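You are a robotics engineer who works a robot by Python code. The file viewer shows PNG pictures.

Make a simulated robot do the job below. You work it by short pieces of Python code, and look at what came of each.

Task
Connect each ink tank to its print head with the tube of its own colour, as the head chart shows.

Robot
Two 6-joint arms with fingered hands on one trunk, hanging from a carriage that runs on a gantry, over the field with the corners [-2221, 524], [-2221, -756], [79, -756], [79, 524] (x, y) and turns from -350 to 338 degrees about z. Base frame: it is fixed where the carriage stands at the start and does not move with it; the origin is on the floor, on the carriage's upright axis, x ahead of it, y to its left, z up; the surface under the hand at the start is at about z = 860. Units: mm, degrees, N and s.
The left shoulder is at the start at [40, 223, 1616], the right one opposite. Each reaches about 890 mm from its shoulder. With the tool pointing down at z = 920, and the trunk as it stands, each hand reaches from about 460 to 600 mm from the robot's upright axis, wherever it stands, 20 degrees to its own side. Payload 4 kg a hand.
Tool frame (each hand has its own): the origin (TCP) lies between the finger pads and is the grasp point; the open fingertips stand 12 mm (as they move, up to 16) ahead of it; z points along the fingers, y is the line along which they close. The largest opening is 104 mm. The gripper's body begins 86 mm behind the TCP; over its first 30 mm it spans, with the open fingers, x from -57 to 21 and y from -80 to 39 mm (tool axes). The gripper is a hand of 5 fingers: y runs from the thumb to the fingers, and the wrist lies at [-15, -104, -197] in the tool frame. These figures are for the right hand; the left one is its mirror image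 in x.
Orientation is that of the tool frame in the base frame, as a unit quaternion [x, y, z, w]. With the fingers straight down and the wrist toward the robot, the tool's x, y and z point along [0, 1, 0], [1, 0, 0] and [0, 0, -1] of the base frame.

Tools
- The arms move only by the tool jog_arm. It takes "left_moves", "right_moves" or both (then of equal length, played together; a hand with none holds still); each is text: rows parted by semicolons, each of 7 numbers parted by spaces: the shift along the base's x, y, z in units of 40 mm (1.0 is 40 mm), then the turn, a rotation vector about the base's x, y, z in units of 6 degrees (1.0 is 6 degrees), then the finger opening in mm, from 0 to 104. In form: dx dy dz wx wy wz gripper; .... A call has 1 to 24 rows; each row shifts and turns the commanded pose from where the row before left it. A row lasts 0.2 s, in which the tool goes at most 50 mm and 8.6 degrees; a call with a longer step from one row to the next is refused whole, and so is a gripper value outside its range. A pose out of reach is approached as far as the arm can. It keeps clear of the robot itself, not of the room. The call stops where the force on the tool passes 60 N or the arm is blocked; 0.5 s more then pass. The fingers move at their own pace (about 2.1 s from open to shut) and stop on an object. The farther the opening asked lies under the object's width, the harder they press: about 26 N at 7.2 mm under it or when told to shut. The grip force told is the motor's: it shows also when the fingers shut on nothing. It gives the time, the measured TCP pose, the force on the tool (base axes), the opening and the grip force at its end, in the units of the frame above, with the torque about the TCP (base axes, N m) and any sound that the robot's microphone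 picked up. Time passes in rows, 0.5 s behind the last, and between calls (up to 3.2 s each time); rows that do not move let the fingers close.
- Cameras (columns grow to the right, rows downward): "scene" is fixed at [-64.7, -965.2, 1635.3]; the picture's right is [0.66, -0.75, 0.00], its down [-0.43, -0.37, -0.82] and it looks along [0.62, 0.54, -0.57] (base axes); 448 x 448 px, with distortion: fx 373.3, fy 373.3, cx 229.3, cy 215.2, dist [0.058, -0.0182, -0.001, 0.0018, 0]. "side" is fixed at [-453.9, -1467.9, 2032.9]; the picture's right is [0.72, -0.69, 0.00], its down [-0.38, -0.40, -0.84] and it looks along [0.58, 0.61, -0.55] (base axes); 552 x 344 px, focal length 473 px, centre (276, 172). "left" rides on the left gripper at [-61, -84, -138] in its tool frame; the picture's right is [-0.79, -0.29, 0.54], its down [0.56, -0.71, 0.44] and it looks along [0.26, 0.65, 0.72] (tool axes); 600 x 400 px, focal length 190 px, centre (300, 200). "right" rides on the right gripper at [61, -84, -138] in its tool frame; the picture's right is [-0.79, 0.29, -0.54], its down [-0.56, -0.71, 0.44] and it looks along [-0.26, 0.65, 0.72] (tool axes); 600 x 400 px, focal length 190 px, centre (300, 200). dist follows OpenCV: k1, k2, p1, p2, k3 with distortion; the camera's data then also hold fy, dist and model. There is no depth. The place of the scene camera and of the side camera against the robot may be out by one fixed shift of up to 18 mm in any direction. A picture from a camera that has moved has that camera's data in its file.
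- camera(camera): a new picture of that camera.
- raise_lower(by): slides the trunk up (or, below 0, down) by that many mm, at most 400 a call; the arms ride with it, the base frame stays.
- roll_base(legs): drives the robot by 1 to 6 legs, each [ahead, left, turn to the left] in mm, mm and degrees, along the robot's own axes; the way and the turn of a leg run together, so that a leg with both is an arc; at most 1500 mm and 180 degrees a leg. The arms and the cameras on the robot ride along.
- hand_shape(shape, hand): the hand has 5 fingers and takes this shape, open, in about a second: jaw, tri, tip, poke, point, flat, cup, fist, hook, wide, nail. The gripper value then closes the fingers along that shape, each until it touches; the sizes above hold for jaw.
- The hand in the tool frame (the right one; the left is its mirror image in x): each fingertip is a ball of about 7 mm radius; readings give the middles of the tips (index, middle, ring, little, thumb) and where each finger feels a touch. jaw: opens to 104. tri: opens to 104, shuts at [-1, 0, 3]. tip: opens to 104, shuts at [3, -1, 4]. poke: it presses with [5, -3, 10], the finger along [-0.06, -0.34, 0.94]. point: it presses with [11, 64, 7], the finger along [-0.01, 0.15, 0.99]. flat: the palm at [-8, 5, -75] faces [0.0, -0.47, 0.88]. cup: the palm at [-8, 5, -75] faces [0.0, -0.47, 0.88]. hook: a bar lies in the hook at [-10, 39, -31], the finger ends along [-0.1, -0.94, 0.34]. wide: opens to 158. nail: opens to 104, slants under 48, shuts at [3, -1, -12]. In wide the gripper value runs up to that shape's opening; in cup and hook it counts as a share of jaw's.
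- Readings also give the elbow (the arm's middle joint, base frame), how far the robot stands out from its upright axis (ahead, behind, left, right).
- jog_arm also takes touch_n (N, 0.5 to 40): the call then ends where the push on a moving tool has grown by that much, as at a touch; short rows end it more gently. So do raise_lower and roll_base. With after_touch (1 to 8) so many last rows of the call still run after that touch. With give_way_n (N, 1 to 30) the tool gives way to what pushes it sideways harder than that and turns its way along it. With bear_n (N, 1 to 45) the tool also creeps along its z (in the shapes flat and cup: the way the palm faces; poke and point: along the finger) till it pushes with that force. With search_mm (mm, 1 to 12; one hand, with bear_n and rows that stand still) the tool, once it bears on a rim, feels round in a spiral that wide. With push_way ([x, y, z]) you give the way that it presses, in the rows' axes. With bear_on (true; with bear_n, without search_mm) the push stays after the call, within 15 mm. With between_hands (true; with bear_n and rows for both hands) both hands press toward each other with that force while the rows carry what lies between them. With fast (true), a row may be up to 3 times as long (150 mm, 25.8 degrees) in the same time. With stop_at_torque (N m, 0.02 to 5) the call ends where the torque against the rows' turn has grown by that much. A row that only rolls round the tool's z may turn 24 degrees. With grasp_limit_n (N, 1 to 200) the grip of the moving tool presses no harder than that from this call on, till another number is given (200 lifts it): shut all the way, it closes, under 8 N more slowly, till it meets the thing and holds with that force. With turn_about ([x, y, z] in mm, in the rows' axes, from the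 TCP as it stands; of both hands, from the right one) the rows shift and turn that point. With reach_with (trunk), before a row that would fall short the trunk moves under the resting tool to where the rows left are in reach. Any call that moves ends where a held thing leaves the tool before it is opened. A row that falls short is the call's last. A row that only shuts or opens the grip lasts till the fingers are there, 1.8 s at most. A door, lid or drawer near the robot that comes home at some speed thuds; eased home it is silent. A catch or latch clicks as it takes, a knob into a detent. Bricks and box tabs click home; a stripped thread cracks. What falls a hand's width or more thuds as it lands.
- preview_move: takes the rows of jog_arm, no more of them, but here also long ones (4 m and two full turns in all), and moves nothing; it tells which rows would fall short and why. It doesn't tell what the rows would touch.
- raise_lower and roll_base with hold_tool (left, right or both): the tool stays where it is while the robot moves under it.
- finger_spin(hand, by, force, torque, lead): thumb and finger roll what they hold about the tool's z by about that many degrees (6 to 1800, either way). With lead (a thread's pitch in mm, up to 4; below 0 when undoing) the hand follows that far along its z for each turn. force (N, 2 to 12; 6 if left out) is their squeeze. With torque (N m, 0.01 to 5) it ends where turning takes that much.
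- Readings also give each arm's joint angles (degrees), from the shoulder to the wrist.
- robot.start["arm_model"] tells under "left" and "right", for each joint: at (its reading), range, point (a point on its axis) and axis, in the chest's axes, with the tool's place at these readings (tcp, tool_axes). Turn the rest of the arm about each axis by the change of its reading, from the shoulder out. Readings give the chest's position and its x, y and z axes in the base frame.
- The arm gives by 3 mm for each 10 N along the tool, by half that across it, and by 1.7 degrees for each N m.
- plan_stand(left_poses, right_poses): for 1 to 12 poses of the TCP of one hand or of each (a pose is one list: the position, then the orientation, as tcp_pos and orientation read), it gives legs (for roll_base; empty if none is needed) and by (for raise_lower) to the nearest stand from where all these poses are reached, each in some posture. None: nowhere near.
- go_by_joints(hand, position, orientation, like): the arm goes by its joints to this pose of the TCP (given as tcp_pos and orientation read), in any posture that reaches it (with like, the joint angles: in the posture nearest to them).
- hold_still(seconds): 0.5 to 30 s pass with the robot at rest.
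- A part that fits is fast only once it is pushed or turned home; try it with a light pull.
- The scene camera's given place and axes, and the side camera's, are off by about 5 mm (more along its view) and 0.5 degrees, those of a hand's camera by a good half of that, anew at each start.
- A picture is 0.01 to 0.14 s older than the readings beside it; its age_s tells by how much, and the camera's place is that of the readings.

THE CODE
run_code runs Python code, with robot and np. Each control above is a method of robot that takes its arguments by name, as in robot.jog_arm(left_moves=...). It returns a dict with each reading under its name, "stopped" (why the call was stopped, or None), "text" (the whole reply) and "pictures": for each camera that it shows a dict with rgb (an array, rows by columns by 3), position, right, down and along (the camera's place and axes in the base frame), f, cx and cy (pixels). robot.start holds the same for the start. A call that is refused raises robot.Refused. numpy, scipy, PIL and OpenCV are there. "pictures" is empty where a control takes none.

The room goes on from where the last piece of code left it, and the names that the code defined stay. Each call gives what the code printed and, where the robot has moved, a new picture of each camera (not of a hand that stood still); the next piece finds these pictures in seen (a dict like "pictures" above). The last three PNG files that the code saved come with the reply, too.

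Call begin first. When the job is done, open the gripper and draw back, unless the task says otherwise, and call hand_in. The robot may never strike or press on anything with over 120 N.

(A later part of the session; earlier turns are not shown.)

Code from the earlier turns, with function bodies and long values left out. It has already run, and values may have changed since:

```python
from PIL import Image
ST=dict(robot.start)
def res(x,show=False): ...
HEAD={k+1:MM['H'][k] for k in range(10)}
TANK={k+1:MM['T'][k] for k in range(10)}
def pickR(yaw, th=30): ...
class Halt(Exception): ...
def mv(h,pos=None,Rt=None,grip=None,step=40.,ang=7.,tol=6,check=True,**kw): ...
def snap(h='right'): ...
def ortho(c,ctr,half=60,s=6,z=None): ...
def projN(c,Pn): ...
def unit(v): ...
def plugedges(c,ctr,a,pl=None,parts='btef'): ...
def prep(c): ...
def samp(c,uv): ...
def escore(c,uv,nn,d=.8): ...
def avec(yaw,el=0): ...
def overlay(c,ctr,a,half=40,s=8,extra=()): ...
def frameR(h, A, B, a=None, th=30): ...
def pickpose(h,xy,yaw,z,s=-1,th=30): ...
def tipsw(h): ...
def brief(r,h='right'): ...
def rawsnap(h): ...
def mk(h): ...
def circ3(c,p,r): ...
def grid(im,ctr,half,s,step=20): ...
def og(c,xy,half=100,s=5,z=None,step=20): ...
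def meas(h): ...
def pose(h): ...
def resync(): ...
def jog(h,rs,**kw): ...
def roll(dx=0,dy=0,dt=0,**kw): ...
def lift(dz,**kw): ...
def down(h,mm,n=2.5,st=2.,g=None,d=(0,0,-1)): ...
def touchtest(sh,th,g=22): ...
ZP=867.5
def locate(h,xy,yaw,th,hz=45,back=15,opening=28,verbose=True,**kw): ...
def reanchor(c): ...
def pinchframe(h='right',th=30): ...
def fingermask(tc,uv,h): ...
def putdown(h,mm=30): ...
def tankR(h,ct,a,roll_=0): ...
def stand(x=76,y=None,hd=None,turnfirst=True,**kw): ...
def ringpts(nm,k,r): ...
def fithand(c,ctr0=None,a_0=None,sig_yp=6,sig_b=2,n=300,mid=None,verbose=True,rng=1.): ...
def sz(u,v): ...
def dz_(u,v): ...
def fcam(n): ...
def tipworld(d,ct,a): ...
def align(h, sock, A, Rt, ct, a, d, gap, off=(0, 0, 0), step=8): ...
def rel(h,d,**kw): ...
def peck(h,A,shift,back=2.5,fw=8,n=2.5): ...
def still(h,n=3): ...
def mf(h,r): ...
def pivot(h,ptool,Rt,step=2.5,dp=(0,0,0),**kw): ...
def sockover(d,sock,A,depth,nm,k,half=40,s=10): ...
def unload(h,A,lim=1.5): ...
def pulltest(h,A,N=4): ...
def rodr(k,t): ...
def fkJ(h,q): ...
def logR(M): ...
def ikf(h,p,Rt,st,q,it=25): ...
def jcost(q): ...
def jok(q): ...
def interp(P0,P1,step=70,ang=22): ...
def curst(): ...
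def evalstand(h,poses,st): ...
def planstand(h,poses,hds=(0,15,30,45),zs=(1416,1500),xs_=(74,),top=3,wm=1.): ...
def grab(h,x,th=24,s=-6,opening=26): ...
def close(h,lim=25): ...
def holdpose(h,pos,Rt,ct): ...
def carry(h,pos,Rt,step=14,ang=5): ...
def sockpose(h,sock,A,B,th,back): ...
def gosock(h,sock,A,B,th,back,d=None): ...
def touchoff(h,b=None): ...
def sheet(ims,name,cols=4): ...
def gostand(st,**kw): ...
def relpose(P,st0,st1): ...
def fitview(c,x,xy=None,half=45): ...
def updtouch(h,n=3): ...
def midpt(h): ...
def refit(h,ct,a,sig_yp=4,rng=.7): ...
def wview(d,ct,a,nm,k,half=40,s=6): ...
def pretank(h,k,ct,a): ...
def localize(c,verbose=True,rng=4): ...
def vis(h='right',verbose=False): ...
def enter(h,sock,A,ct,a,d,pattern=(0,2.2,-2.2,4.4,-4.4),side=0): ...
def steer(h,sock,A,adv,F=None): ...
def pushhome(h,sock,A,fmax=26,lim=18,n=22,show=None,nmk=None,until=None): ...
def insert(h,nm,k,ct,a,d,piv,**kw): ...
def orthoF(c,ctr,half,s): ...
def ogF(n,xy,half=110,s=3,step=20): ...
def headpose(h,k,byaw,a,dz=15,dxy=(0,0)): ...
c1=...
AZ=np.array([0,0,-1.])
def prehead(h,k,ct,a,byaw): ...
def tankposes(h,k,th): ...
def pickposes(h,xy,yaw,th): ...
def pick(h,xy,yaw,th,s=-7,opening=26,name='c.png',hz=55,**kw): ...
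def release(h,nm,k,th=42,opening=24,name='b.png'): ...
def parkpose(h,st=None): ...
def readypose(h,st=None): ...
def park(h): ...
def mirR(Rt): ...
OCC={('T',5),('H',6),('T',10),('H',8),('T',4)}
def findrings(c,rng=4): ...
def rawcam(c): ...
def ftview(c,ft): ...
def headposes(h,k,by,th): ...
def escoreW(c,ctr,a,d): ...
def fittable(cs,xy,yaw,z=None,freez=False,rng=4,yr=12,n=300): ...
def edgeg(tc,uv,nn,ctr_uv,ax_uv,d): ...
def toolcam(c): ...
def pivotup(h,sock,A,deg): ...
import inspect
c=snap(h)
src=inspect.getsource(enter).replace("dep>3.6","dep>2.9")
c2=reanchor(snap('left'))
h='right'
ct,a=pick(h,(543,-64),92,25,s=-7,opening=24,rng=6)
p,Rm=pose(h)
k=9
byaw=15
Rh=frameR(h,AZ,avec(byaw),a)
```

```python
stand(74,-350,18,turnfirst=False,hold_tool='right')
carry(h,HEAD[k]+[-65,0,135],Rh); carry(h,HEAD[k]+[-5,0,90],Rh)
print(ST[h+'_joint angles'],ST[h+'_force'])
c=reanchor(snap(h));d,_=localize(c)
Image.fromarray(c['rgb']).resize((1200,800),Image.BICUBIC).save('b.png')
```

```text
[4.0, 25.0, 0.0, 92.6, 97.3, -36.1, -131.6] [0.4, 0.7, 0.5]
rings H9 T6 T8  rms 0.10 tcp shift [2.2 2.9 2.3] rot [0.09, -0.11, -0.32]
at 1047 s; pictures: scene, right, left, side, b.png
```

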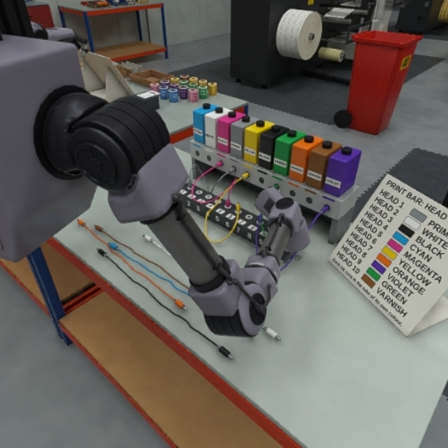

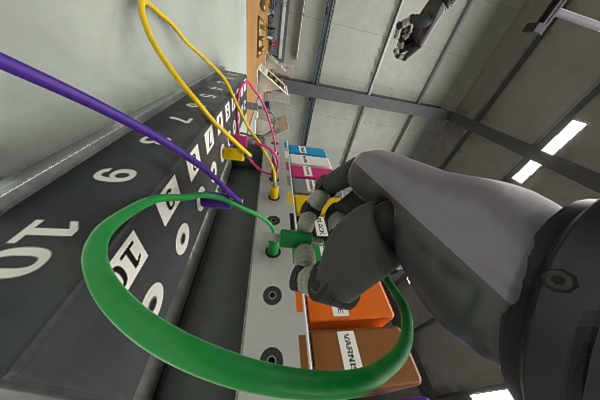

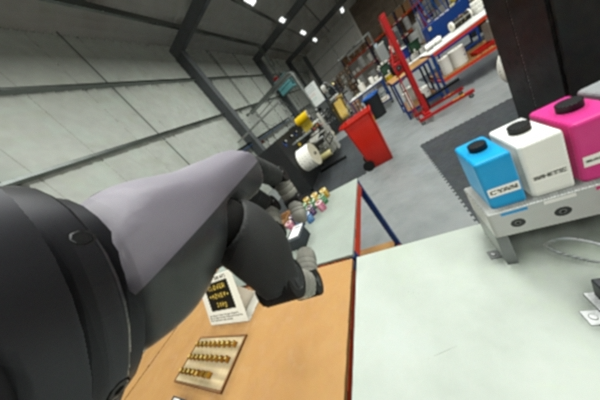

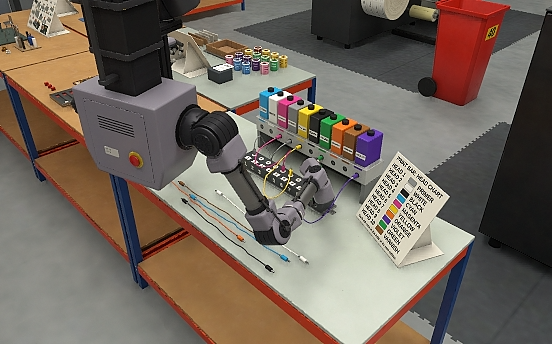

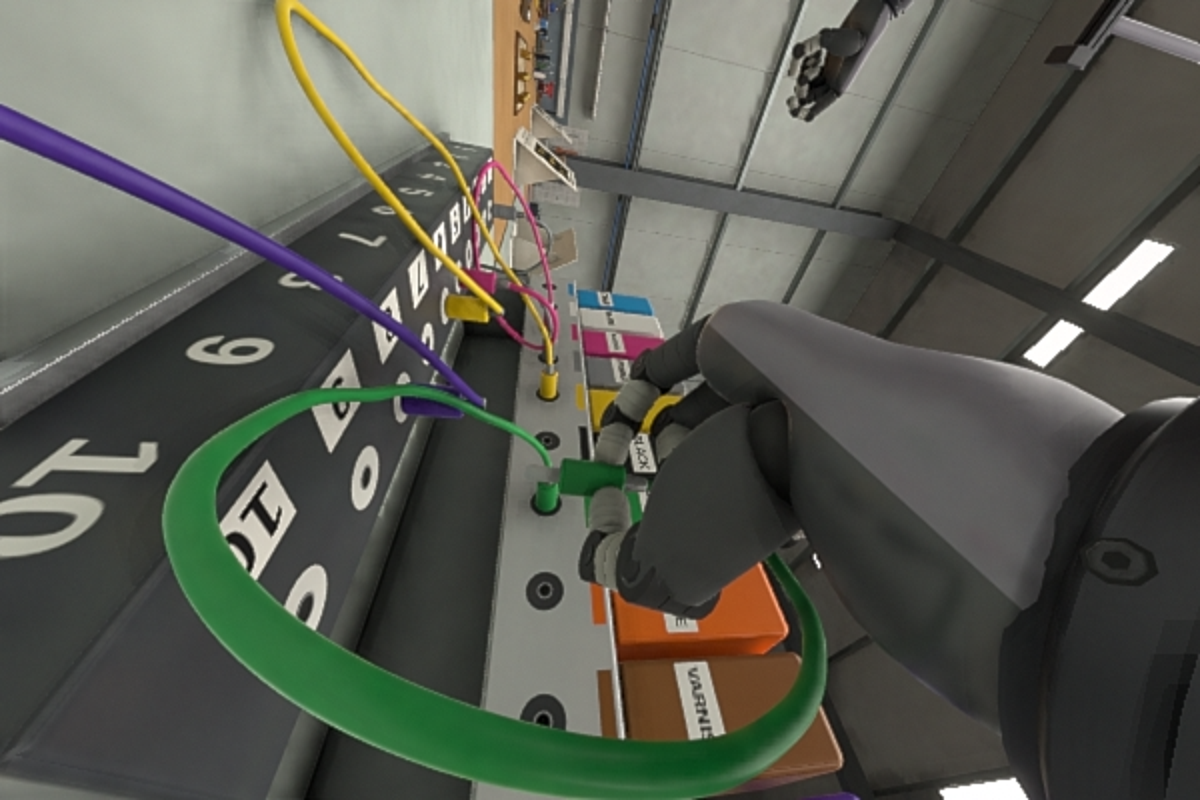

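```python
ct,a,d=prehead(h,k,ct,a,byaw)
```

```text
toff [-1.2  0.3  3.1]
inhand ctr [ 8.3 -4.2 -8.1] a [0.886, -0.27, 0.376] tip [ 32.5 -11.6   2.2] s 6.3 score 3.70 yaw -2.5 theta 21.5
rings H9 T6 T8  rms 0.12 tcp shift [1.7 3.3 2.1] rot [-0.0, -0.1, -0.25]
inhand ctr [ 8.3 -4.5 -7.9] a [0.893, -0.247, 0.377] tip [ 32.7 -11.3   2.4] s 6.4 score 4.07 yaw -1.1 theta 21.5
rings H9 T8  rms 0.04 tcp shift [1.4 3.9 2.6] rot [-0.06, -0.17, 0.18]
inhand ctr [ 8.4 -4.4 -7.9] a [0.891, -0.252, 0.377] tip [ 32.8 -11.3   2.4] s 6.5 score 3.93 yaw -1.4 theta 21.5
rings H10 T9  rms 0.03 tcp shift [0.6 3.5 1.9] rot [-0.06, -0.12, 0.04]
tip-sock [-1.1 -0.4 11. ] [0.001, -0.005, -1.0] cam [ 599.5 -544.7  935.1] [4.7, 21.7, 0.0, 86.6, 94.6, -36.5, -139.9] [0.3, -0.6, -0.4]
at 1050 s; pictures: scene, right, side, b.png
```

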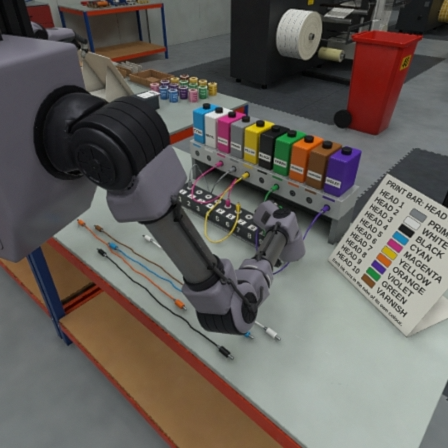

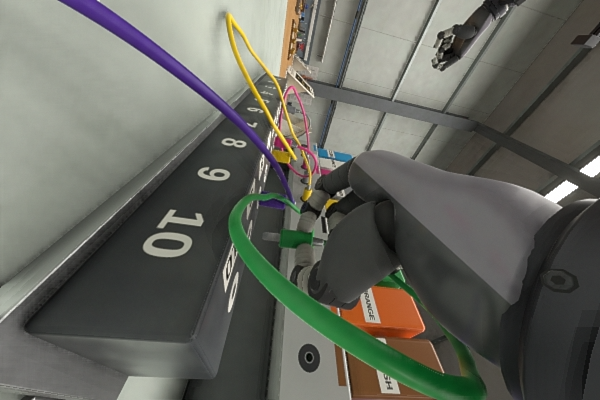

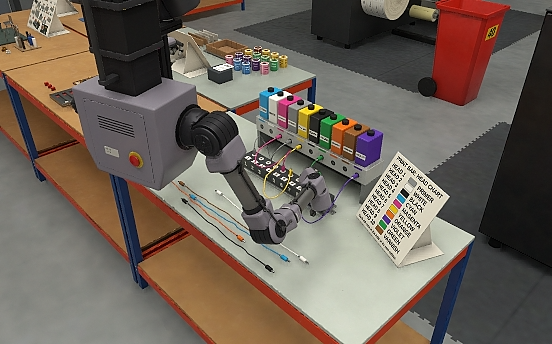

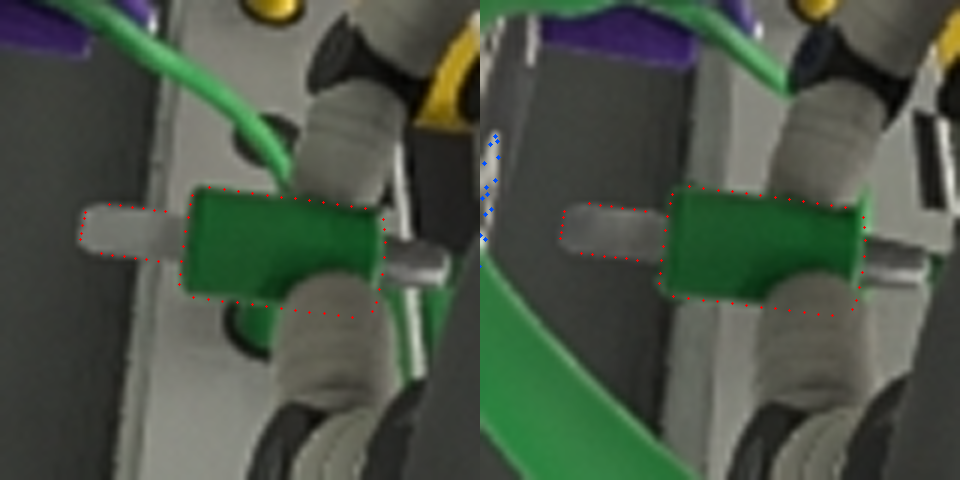

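```python
home=insert(h,'H',k,ct,a,d,20)
print(home,ST[h+'_touch'],ST[h+'_force'])
```

```text
try 0 depth 6.1 [-0.5, 0.9, -0.7] True
-1N(0.4) b29.2 e2.8 | 4N(1.1) b28.8 e1.5 | 3N(1.8) b26.8 e2.0 | 3N(1.8) b25.7 e1.5 | 5N(1.9) b25.7 e0.9 -> F [1.2 1.5 5.2] home False
pivoted; toff [-0.5  0.1  3.9] [1.8 1.  0.8] back 22.1
regrip toff [-1.6  0.3  5.5] back 24.3 [ 2.1 -0.1  0. ] [[2.7, 5.4, -7.3], None, None, None, [1.5, -8.8, -7.7]]
!! heard: snap
1N(0.3) b23.8 e2.8 | 3N(0.7) b23.7 e2.8 | 3N(0.1) b21.3 e1.6 | 5N(1.0) b21.2 e1.3 | 6N(1.1) b20.3 e0.4 | 7N(0.7) b19.3 e0.8 | 9N(0.5) b18.6 e0.4 | 9N(1.0) b17.6 e0.5 | 9N(0.9) b15.9 e0.5 -> F [-1.1  0.1  9.8] home True
True [[2.7, 6.6, -6.8], None, None, None, [-0.6, -6.6, -8.6]] [-0.5, 0.8, 10.5]
at 1077 s; pictures: scene, right, side, a.png
```

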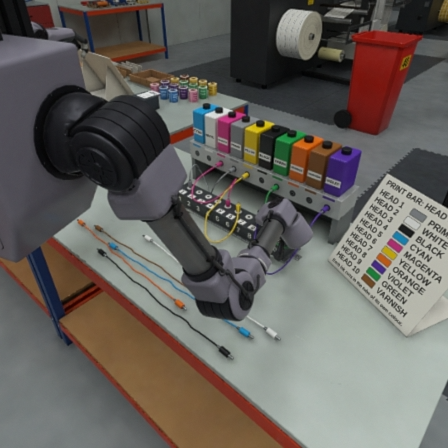

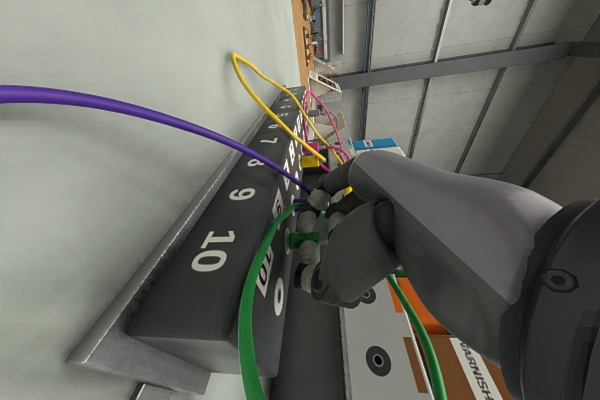

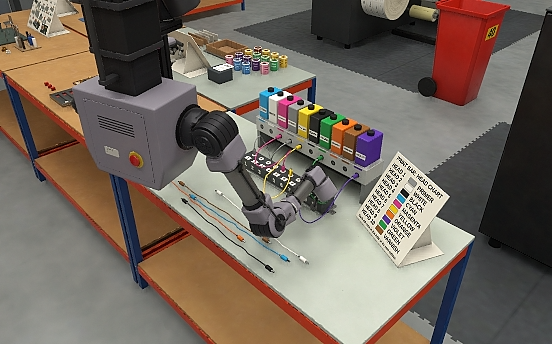

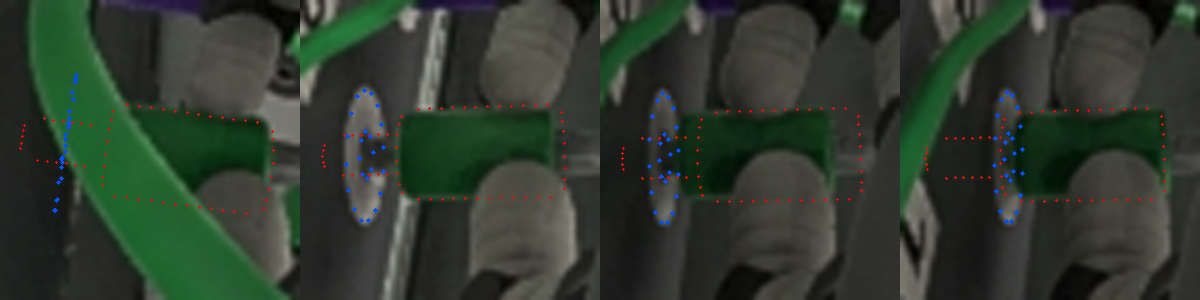

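```python
release(h,'H',k,opening=22); OCC.add(('H',k))
r=rel(h,(-50,0,30),step=12,touch_n=4);print(r['stopped'],r[h+'_force'])
c=snap(h);Image.fromarray(c['rgb']).resize((1200,800),Image.BICUBIC).save('c.png')
```

```text
pull 1.7 after opening [0.3, -0.2, 0.7] None
[0.0, -0.3, -0.3] None
None [0.3, -0.2, -0.1]
at 1095 s; pictures: scene, right, side, b.png, c.png
```

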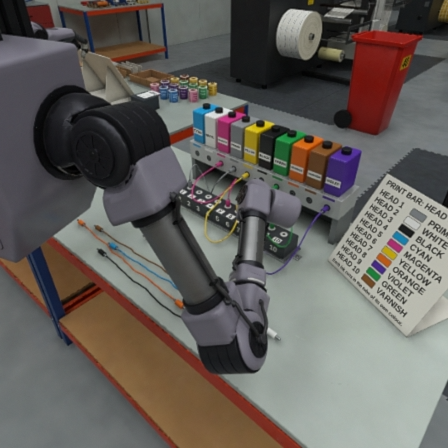

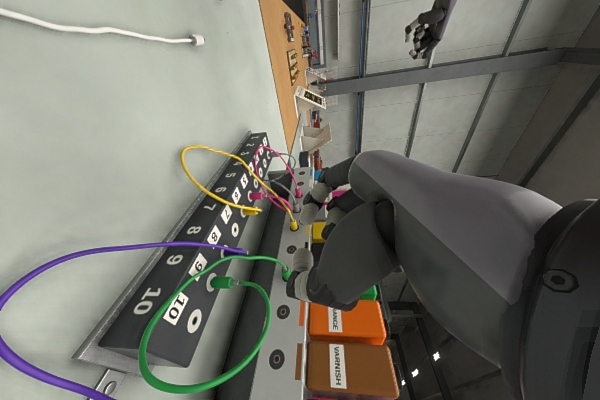

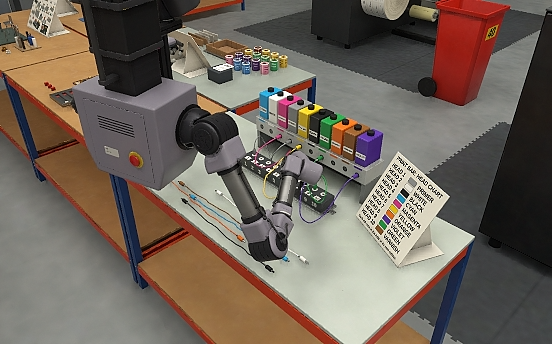

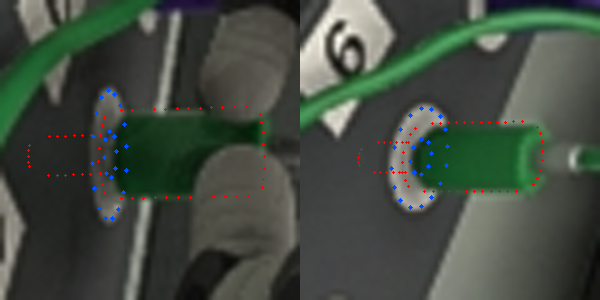

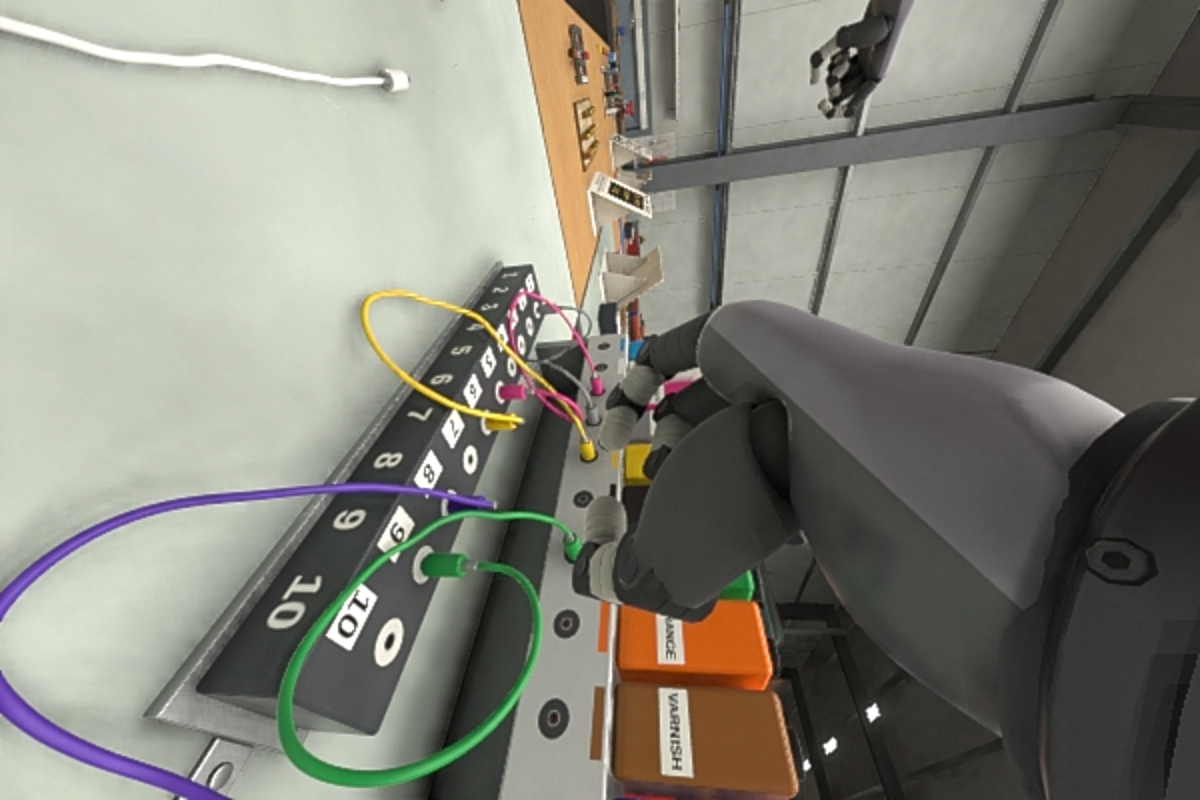

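```python
Rv=tankR(h,pinchframe(h)[0],pinchframe(h,24)[1])
mv(h,(640,-450,1090),pickR(45,20))
stand(74,-100,15,turnfirst=False,hold_tool='right')
mv(h,(660,-400,1075),Rv)
c1=reanchor(snap(h));d1,_=localize(c1)
Image.fromarray(c1['rgb']).resize((1200,800),Image.BICUBIC).save('a.png')
stand(74,150,15)
c2=reanchor(snap(h));d2,_=localize(c2)
Image.fromarray(c2['rgb']).resize((1200,800),Image.BICUBIC).save('b.png')
```

```text
Traceback (most recent call last):
  File "code127", line 2, in <module>
    mv(h,(640,-450,1090),pickR(45,20))
    ~~^^^^^^^^^^^^^^^^^^^^^^^^^^^^^^^^
  File "code13", line 11, in mv
    if 'would fall short' in t: raise Halt(t)
                                ^^^^^^^^^^^^^
Halt: right hand would fall short: row 10, 11, 12, 13, 14, 15 (row 10: the arm would meet the robot's body; short by 1.0 mm and 5.0 degrees; the last pose is in reach with the trunk moved by 100.0 mm; with reach_with the robot looks for a place from which the rows are in reach)
right fingertips at the last pose, as now bent (base frame): [[655.0, -461.0, 1105.0], [619.0, -465.0, 1131.0], [605.0, -476.0, 1133.0], [590.0, -486.0, 1135.0], [624.0, -439.0, 1103.0]]
at 1095 s; pictures: scene, side
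```

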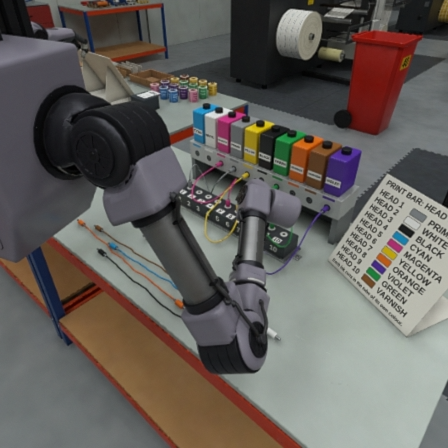

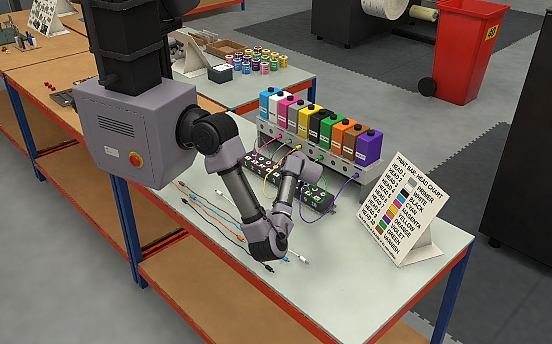

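```python
mv(h,*readypose(h))
stand(74,-40,15)
mv(h,(660,-400,1075),Rv)
c1=reanchor(snap(h));d1,_=localize(c1)
Image.fromarray(c1['rgb']).resize((1200,800),Image.BICUBIC).save('a.png')
stand(74,200,15)
c2=reanchor(snap(h));d2,_=localize(c2)
Image.fromarray(c2['rgb']).resize((1200,800),Image.BICUBIC).save('b.png')
```

```text
rings H4 H7 H10 T6 T8 T9  rms 0.08 tcp shift [0.2 2.7 0.2] rot [0.05, 0.15, 0.18]
rings H2 H3 H4 H7 H10 T1 T2 T6 T8  rms 0.20 tcp shift [ 0.3  1.  -0.2] rot [-0.09, 0.09, -0.04]
at 1107 s; pictures: scene, right, left, side, a.png, b.png
```

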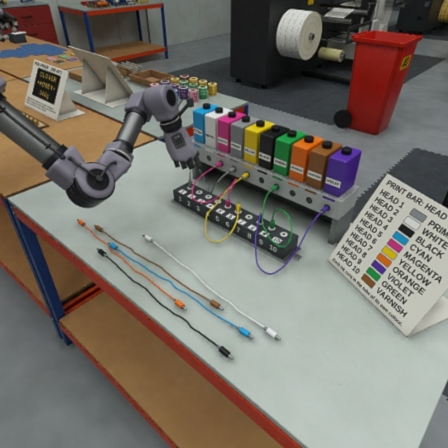

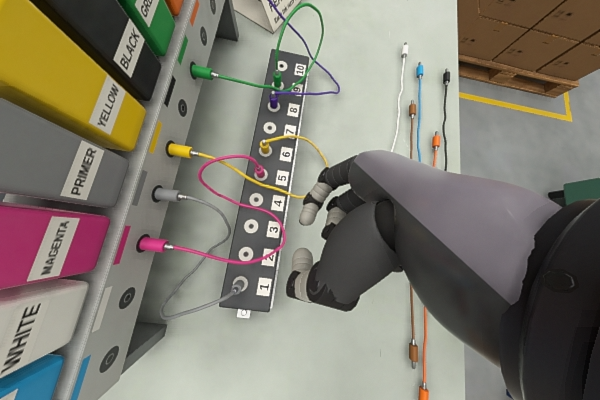

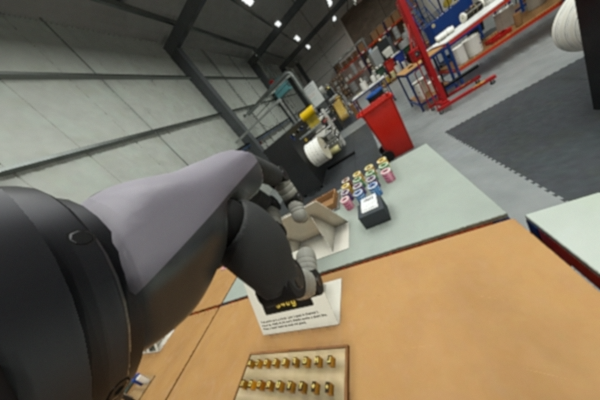

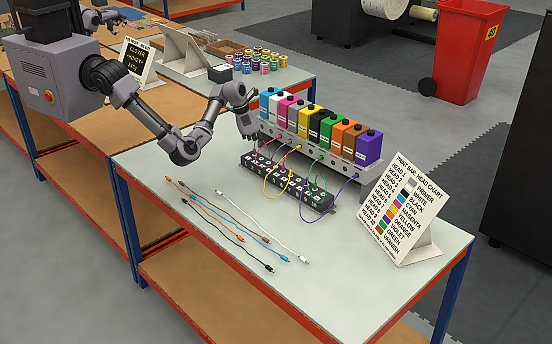

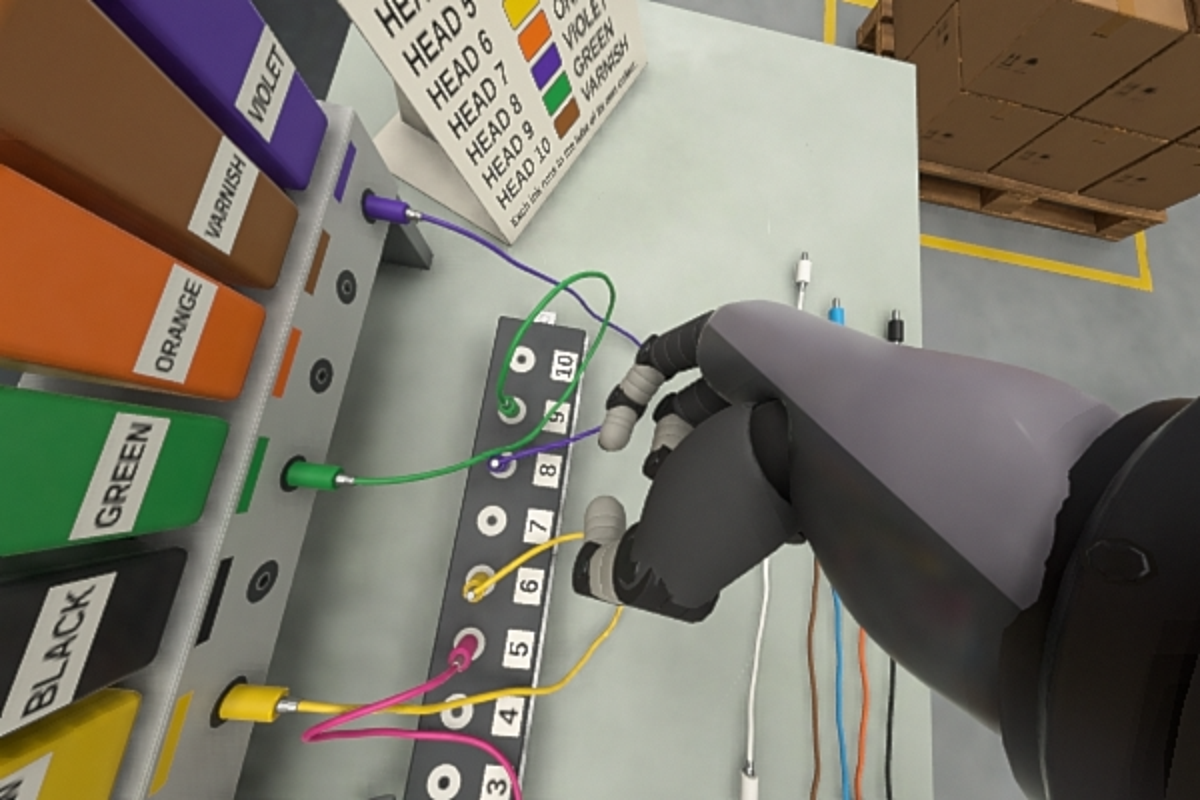

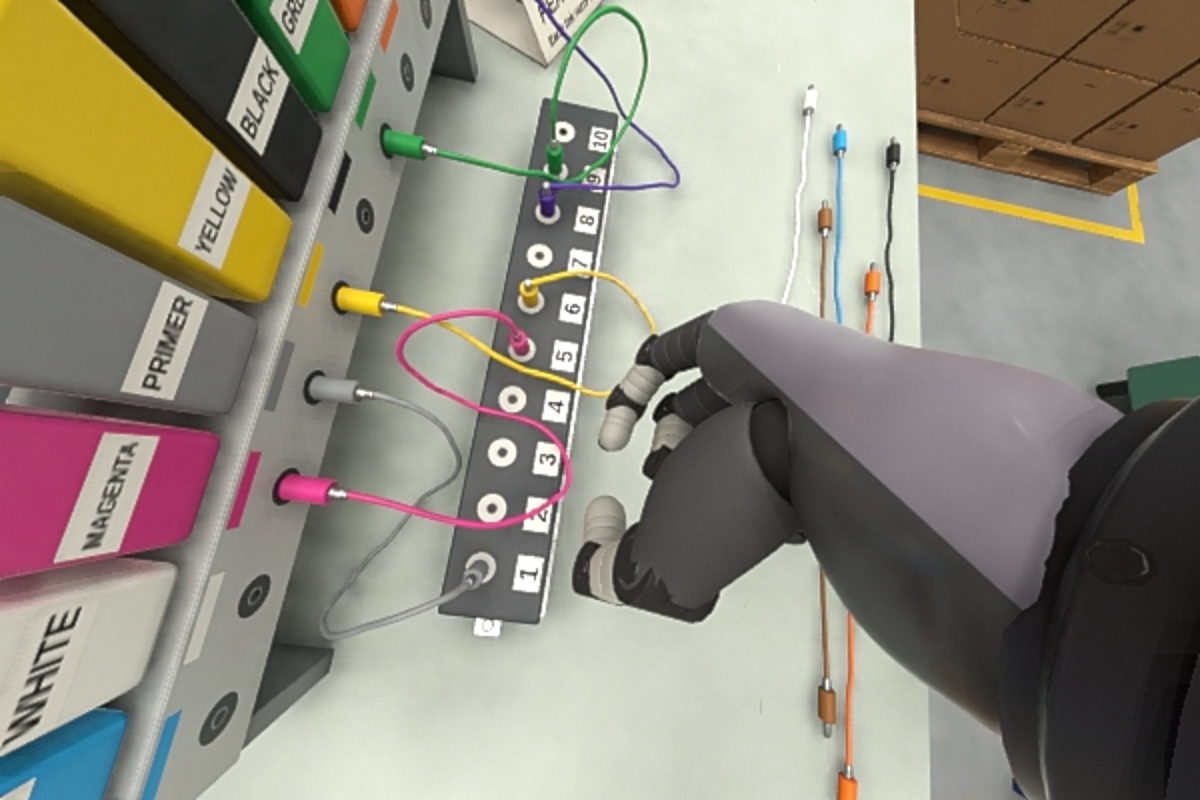

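```python
h='right'
st=planstand(h,pickposes(h,(470,-146),87,28),hds=(0,10))
mv(h,(600,-170,1060),pickR(70,25))
stand(74,140,0,turnfirst=True,hold_tool='right')
mv(h,*pickpose(h,(470,-146),87,ZP+120,s=-24,th=28))
ct,a=pick(h,(470,-146),87,28,s=-7,opening=24,rng=6)
p,Rm=pose(h);carry(h,p+Rm@pinchframe(h)[0]+[10,15,90],Rm)
st=planstand(h,tankposes(h,2,25),hds=(10,15,20),zs=(1416,),wm=.2)
```

```text
0.20 [74.0, 215.0, 0.0, 1416.0] [[-27, 53, 118, 44, -41, 50], [-21, 40, 108, 45, -43, 34], [-17, 29, 100, 42, -44, 24], [-23, 42, 117, 40, -48, 44]]
0.39 [74.0, 285.0, 0.0, 1416.0] [[-34, 69, 110, 58, -25, 47], [-22, 51, 100, 61, -36, 27], [-16, 39, 93, 57, -39, 18], [-27, 57, 110, 54, -35, 42]]
0.41 [74.0, 145.0, 0.0, 1416.0] [[-21, 33, 124, 33, -58, 44], [-19, 25, 114, 32, -53, 34], [-17, 16, 104, 29, -49, 25], [-19, 24, 122, 28, -61, 38]]
Traceback (most recent call last):
  File "code129", line 3, in <module>
    mv(h,(600,-170,1060),pickR(70,25))
    ~~^^^^^^^^^^^^^^^^^^^^^^^^^^^^^^^^
  File "code13", line 11, in mv
    if 'would fall short' in t: raise Halt(t)
                                ^^^^^^^^^^^^^
Halt: right hand would fall short: row 6, 7, 8, 9 (row 6: the arm can't take that pose from this posture; short by 8.0 mm and 11.0 degrees; the last pose is in reach with the trunk moved by 100.0 mm; with reach_with the robot looks for a place from which the rows are in reach)
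right fingertips at the last pose, as now bent (base frame): [[617.0, -174.0, 1075.0], [586.0, -196.0, 1099.0], [577.0, -212.0, 1100.0], [568.0, -227.0, 1099.0], [580.0, -168.0, 1073.0]]
at 1107 s; pictures: scene, side
```

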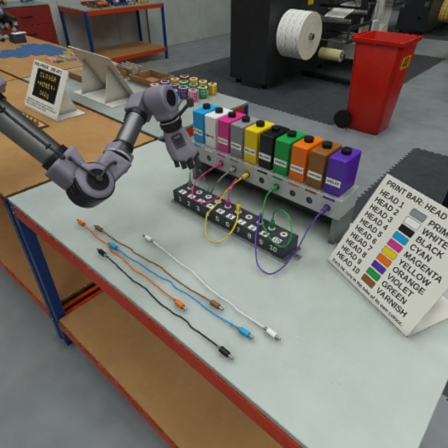

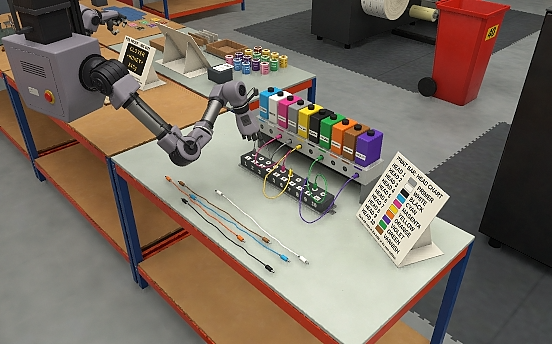

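```python
mv(h,*readypose(h))
stand(74,150,0)
mv(h,*pickpose(h,(470,-146),87,ZP+120,s=-24,th=28))
ct,a=pick(h,(470,-146),87,28,s=-7,opening=24,rng=6)
p,Rm=pose(h);carry(h,p+Rm@pinchframe(h)[0]+[10,15,90],Rm)
st=planstand(h,tankposes(h,2,25),hds=(10,15,20),zs=(1416,),wm=.2)
```

```text
plug [ 469.9 -150.3   90.8] score 4.10
down: tip heights [ 8.1 10.5] touch [[3.0, 20.1, -5.9], None, None, None, None] ok True
heights at close [8.2 8.8]
{'tcp_pos': [471.6, -153.6, 871.2], 'force': [0.0, 0.0, 0.3], 'mean force': [0.02, -0.04, -0.17], 'torque': [-0.01, 0.02, -0.01], 'grip_width': 7.8, 'grip_force': 11.7, 'touch': [[4.7, 4.7, -10.6], None, None, None, [0.0, -8.5, -10.8]]} [[7.0, 8.7, -12.1], [-1.2, -14.1, -13.3]] []
touch off [-0.4  0.1  1.8]
inhand ctr [ 8.2 -4.7 -8.9] a [0.853, -0.301, 0.426] tip [ 31.5 -12.9   2.8] s 6.2 score 4.43 yaw -4.6 theta 24.7
0.27 [74.0, 377.0, 15.0, 1416.0] [[10, 46, 93, 31, -93, 130], [52, 28, 26, 6, -67, 108], [33, 29, 52, 8, -63, 126]]
0.48 [74.0, 377.0, 20.0, 1416.0] [[-8, 64, 99, 46, -81, 145], [41, 35, 40, 14, -73, 111], [24, 37, 60, 15, -64, 131]]
0.49 [74.0, 307.0, 20.0, 1416.0] [[2, 49, 103, 33, -96, 143], [36, 30, 52, 10, -80, 118], [24, 30, 66, 7, -70, 136]]
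at 1126 s; pictures: scene, right, left, side, c.png
```

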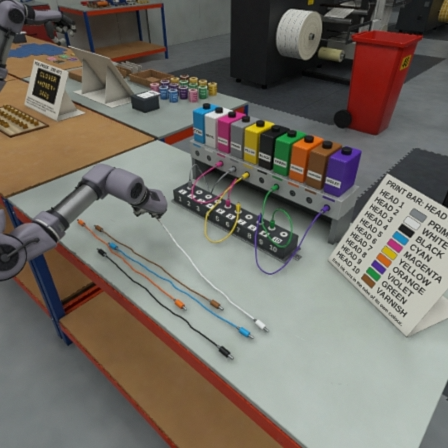

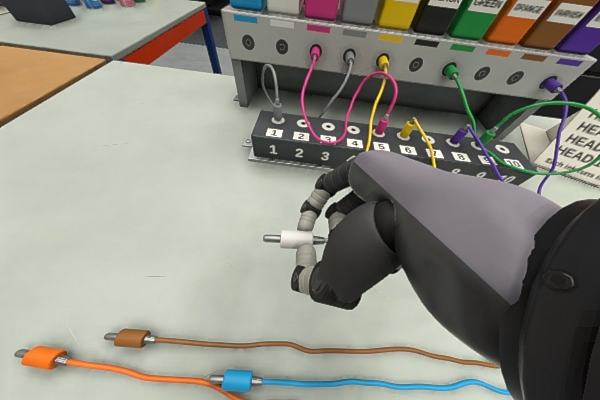

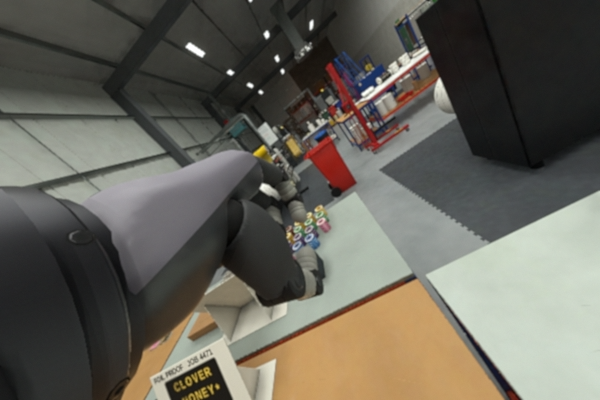

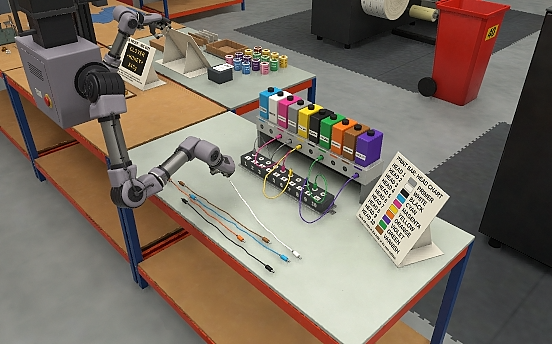

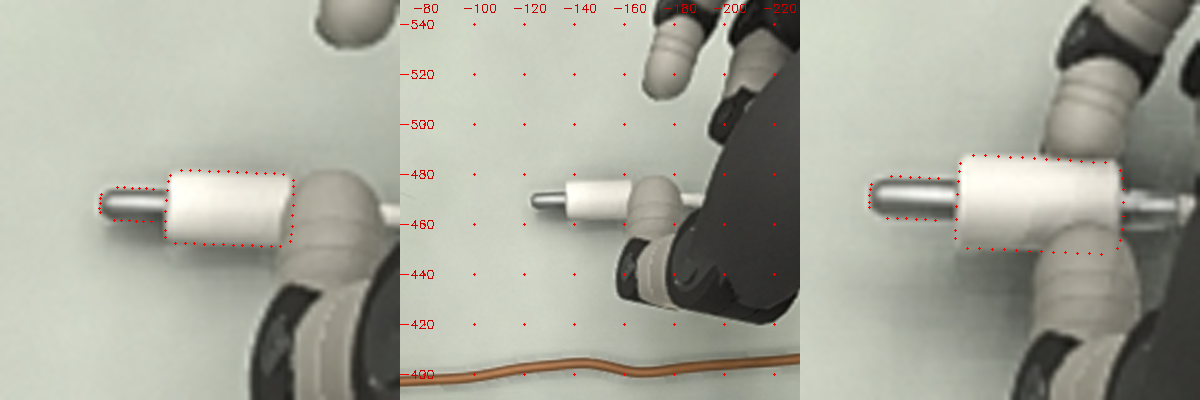

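```python
carry(h,(570,-135,1030),pickR(75,24))
stand(74,310,0)
stand(74,310,15,hold_tool='right')
print(pose(h)[0],ST[h+'_joint angles'])
carry(h,TANK[2]+[-170,50,55],tankR(h,ct,a))
ct,a,d=pretank(h,2,ct,a)
```

```text
[ 568.    22.2 1016.6] [-32.8, 55.6, 0.0, 124.0, 15.3, -43.9, 80.7]
toff [-0.7  0.1  2.9]
inhand ctr [ 7.6 -3.7 -8.3] a [0.865, -0.259, 0.429] tip [ 31.3 -10.8   3.4] s 5.5 score 3.94 yaw -2.1 theta 24.8
rings H4 T1 T2  rms 0.06 tcp shift [ 0.2 -0.4  0.3] rot [0.03, 0.02, -0.14]
inhand ctr [ 7.8 -3.9 -8.2] a [0.866, -0.255, 0.431] tip [ 31.4 -10.8   3.6] s 5.7 score 3.86 yaw -1.9 theta 24.9
rings H4  rms 0.00 tcp shift [0.5 0.2 0.2] rot [-0.0, -0.02, 0.01]
tip-sock [-7.6  0.9 -0.1] [1.0, 0.0, -0.003] cam [ 817.7  -66.8 1153.9] [38.4, 23.1, 0.0, 52.6, 3.3, -82.6, 118.3]
at 1144 s; pictures: scene, right, left, side, a.png
```

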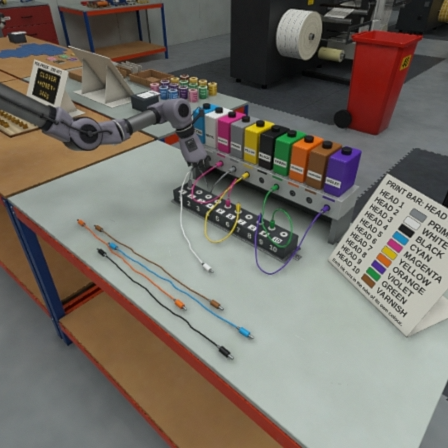

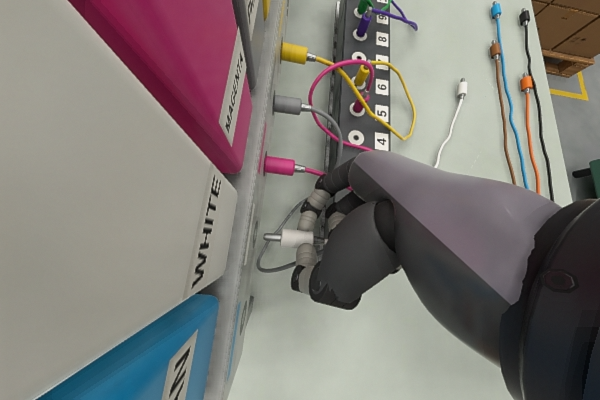

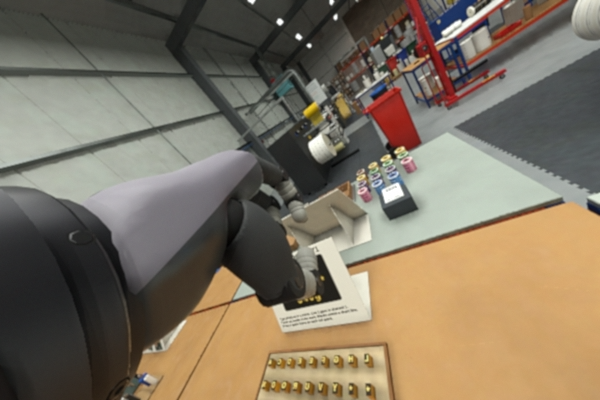

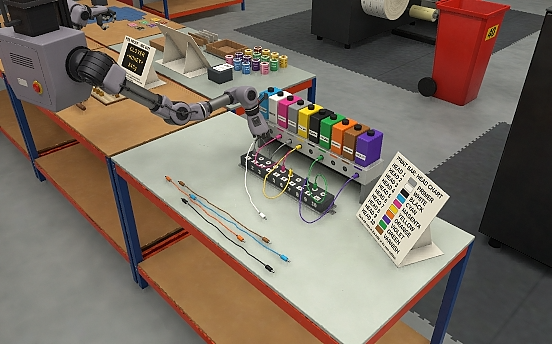

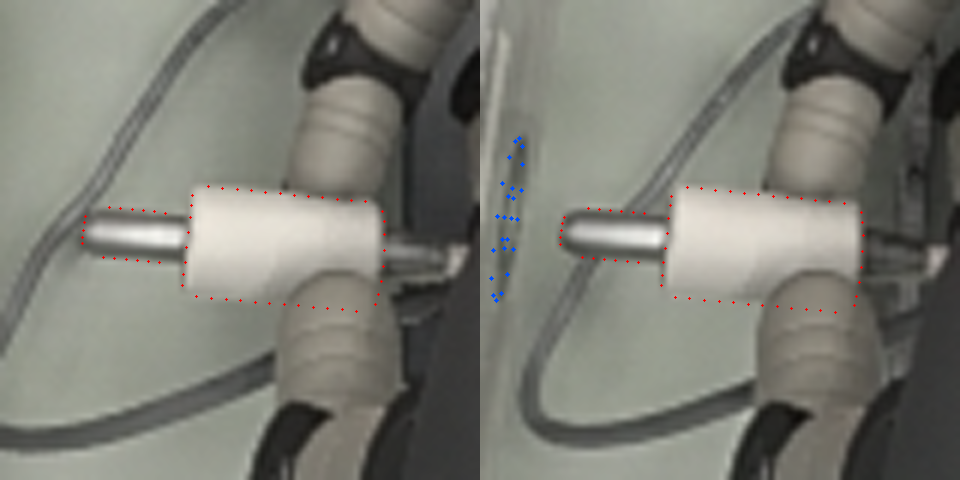

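```python
home=insert(h,'T',2,ct,a,d,15)
if home:
    release(h,'T',2); OCC.add(('T',2))
    rel('right',(-110,0,30))
    c2=reanchor(snap('right'));d2,_=localize(c2)
    Image.fromarray(c2['rgb']).resize((1200,800),Image.BICUBIC).save('c.png')
```

```text
try 0 depth 6.0 [-0.8, 0.0, -0.3] True
1N(0.7) b27.9 e0.4 | 4N(0.1) b26.4 e0.9 | 4N(0.3) b25.2 e0.8 | 6N(0.7) b23.5 e0.7 -> F [-6.3  0.2 -0.7] home False
pivoted; toff [-0.5  0.1  3. ] [ 0.  -0.1 -0.1] back 22.8
regrip toff [-0. -0.  4.] back 23.3 [ 0.   1.  -1.6] [[4.3, 5.0, -9.1], None, None, None, [3.2, -9.0, -9.1]]
!! heard: snap
0N(0.4) b23.0 e2.2 | 2N(0.3) b22.7 e1.4 | 5N(0.6) b21.9 e1.2 | 6N(1.2) b21.2 e0.7 | 7N(0.8) b19.2 e0.9 | 7N(0.6) b19.0 e0.8 | 9N(0.8) b18.6 e0.9 | 10N(0.4) b17.7 e0.9 -> F [-9.5 -0.6 -0.5] home True
pull 5.02 after opening [0.4, 0.5, -0.1] None
[-1.0, 0.6, -0.2] None
rings H2 H3 H4 H7 H10 T1 T6 T8 T9  rms 0.10 tcp shift [ 0.6  0.4 -1.1] rot [-0.07, -0.08, -0.01]
at 1183 s; pictures: scene, right, side, a.png, b.png, c.png
```

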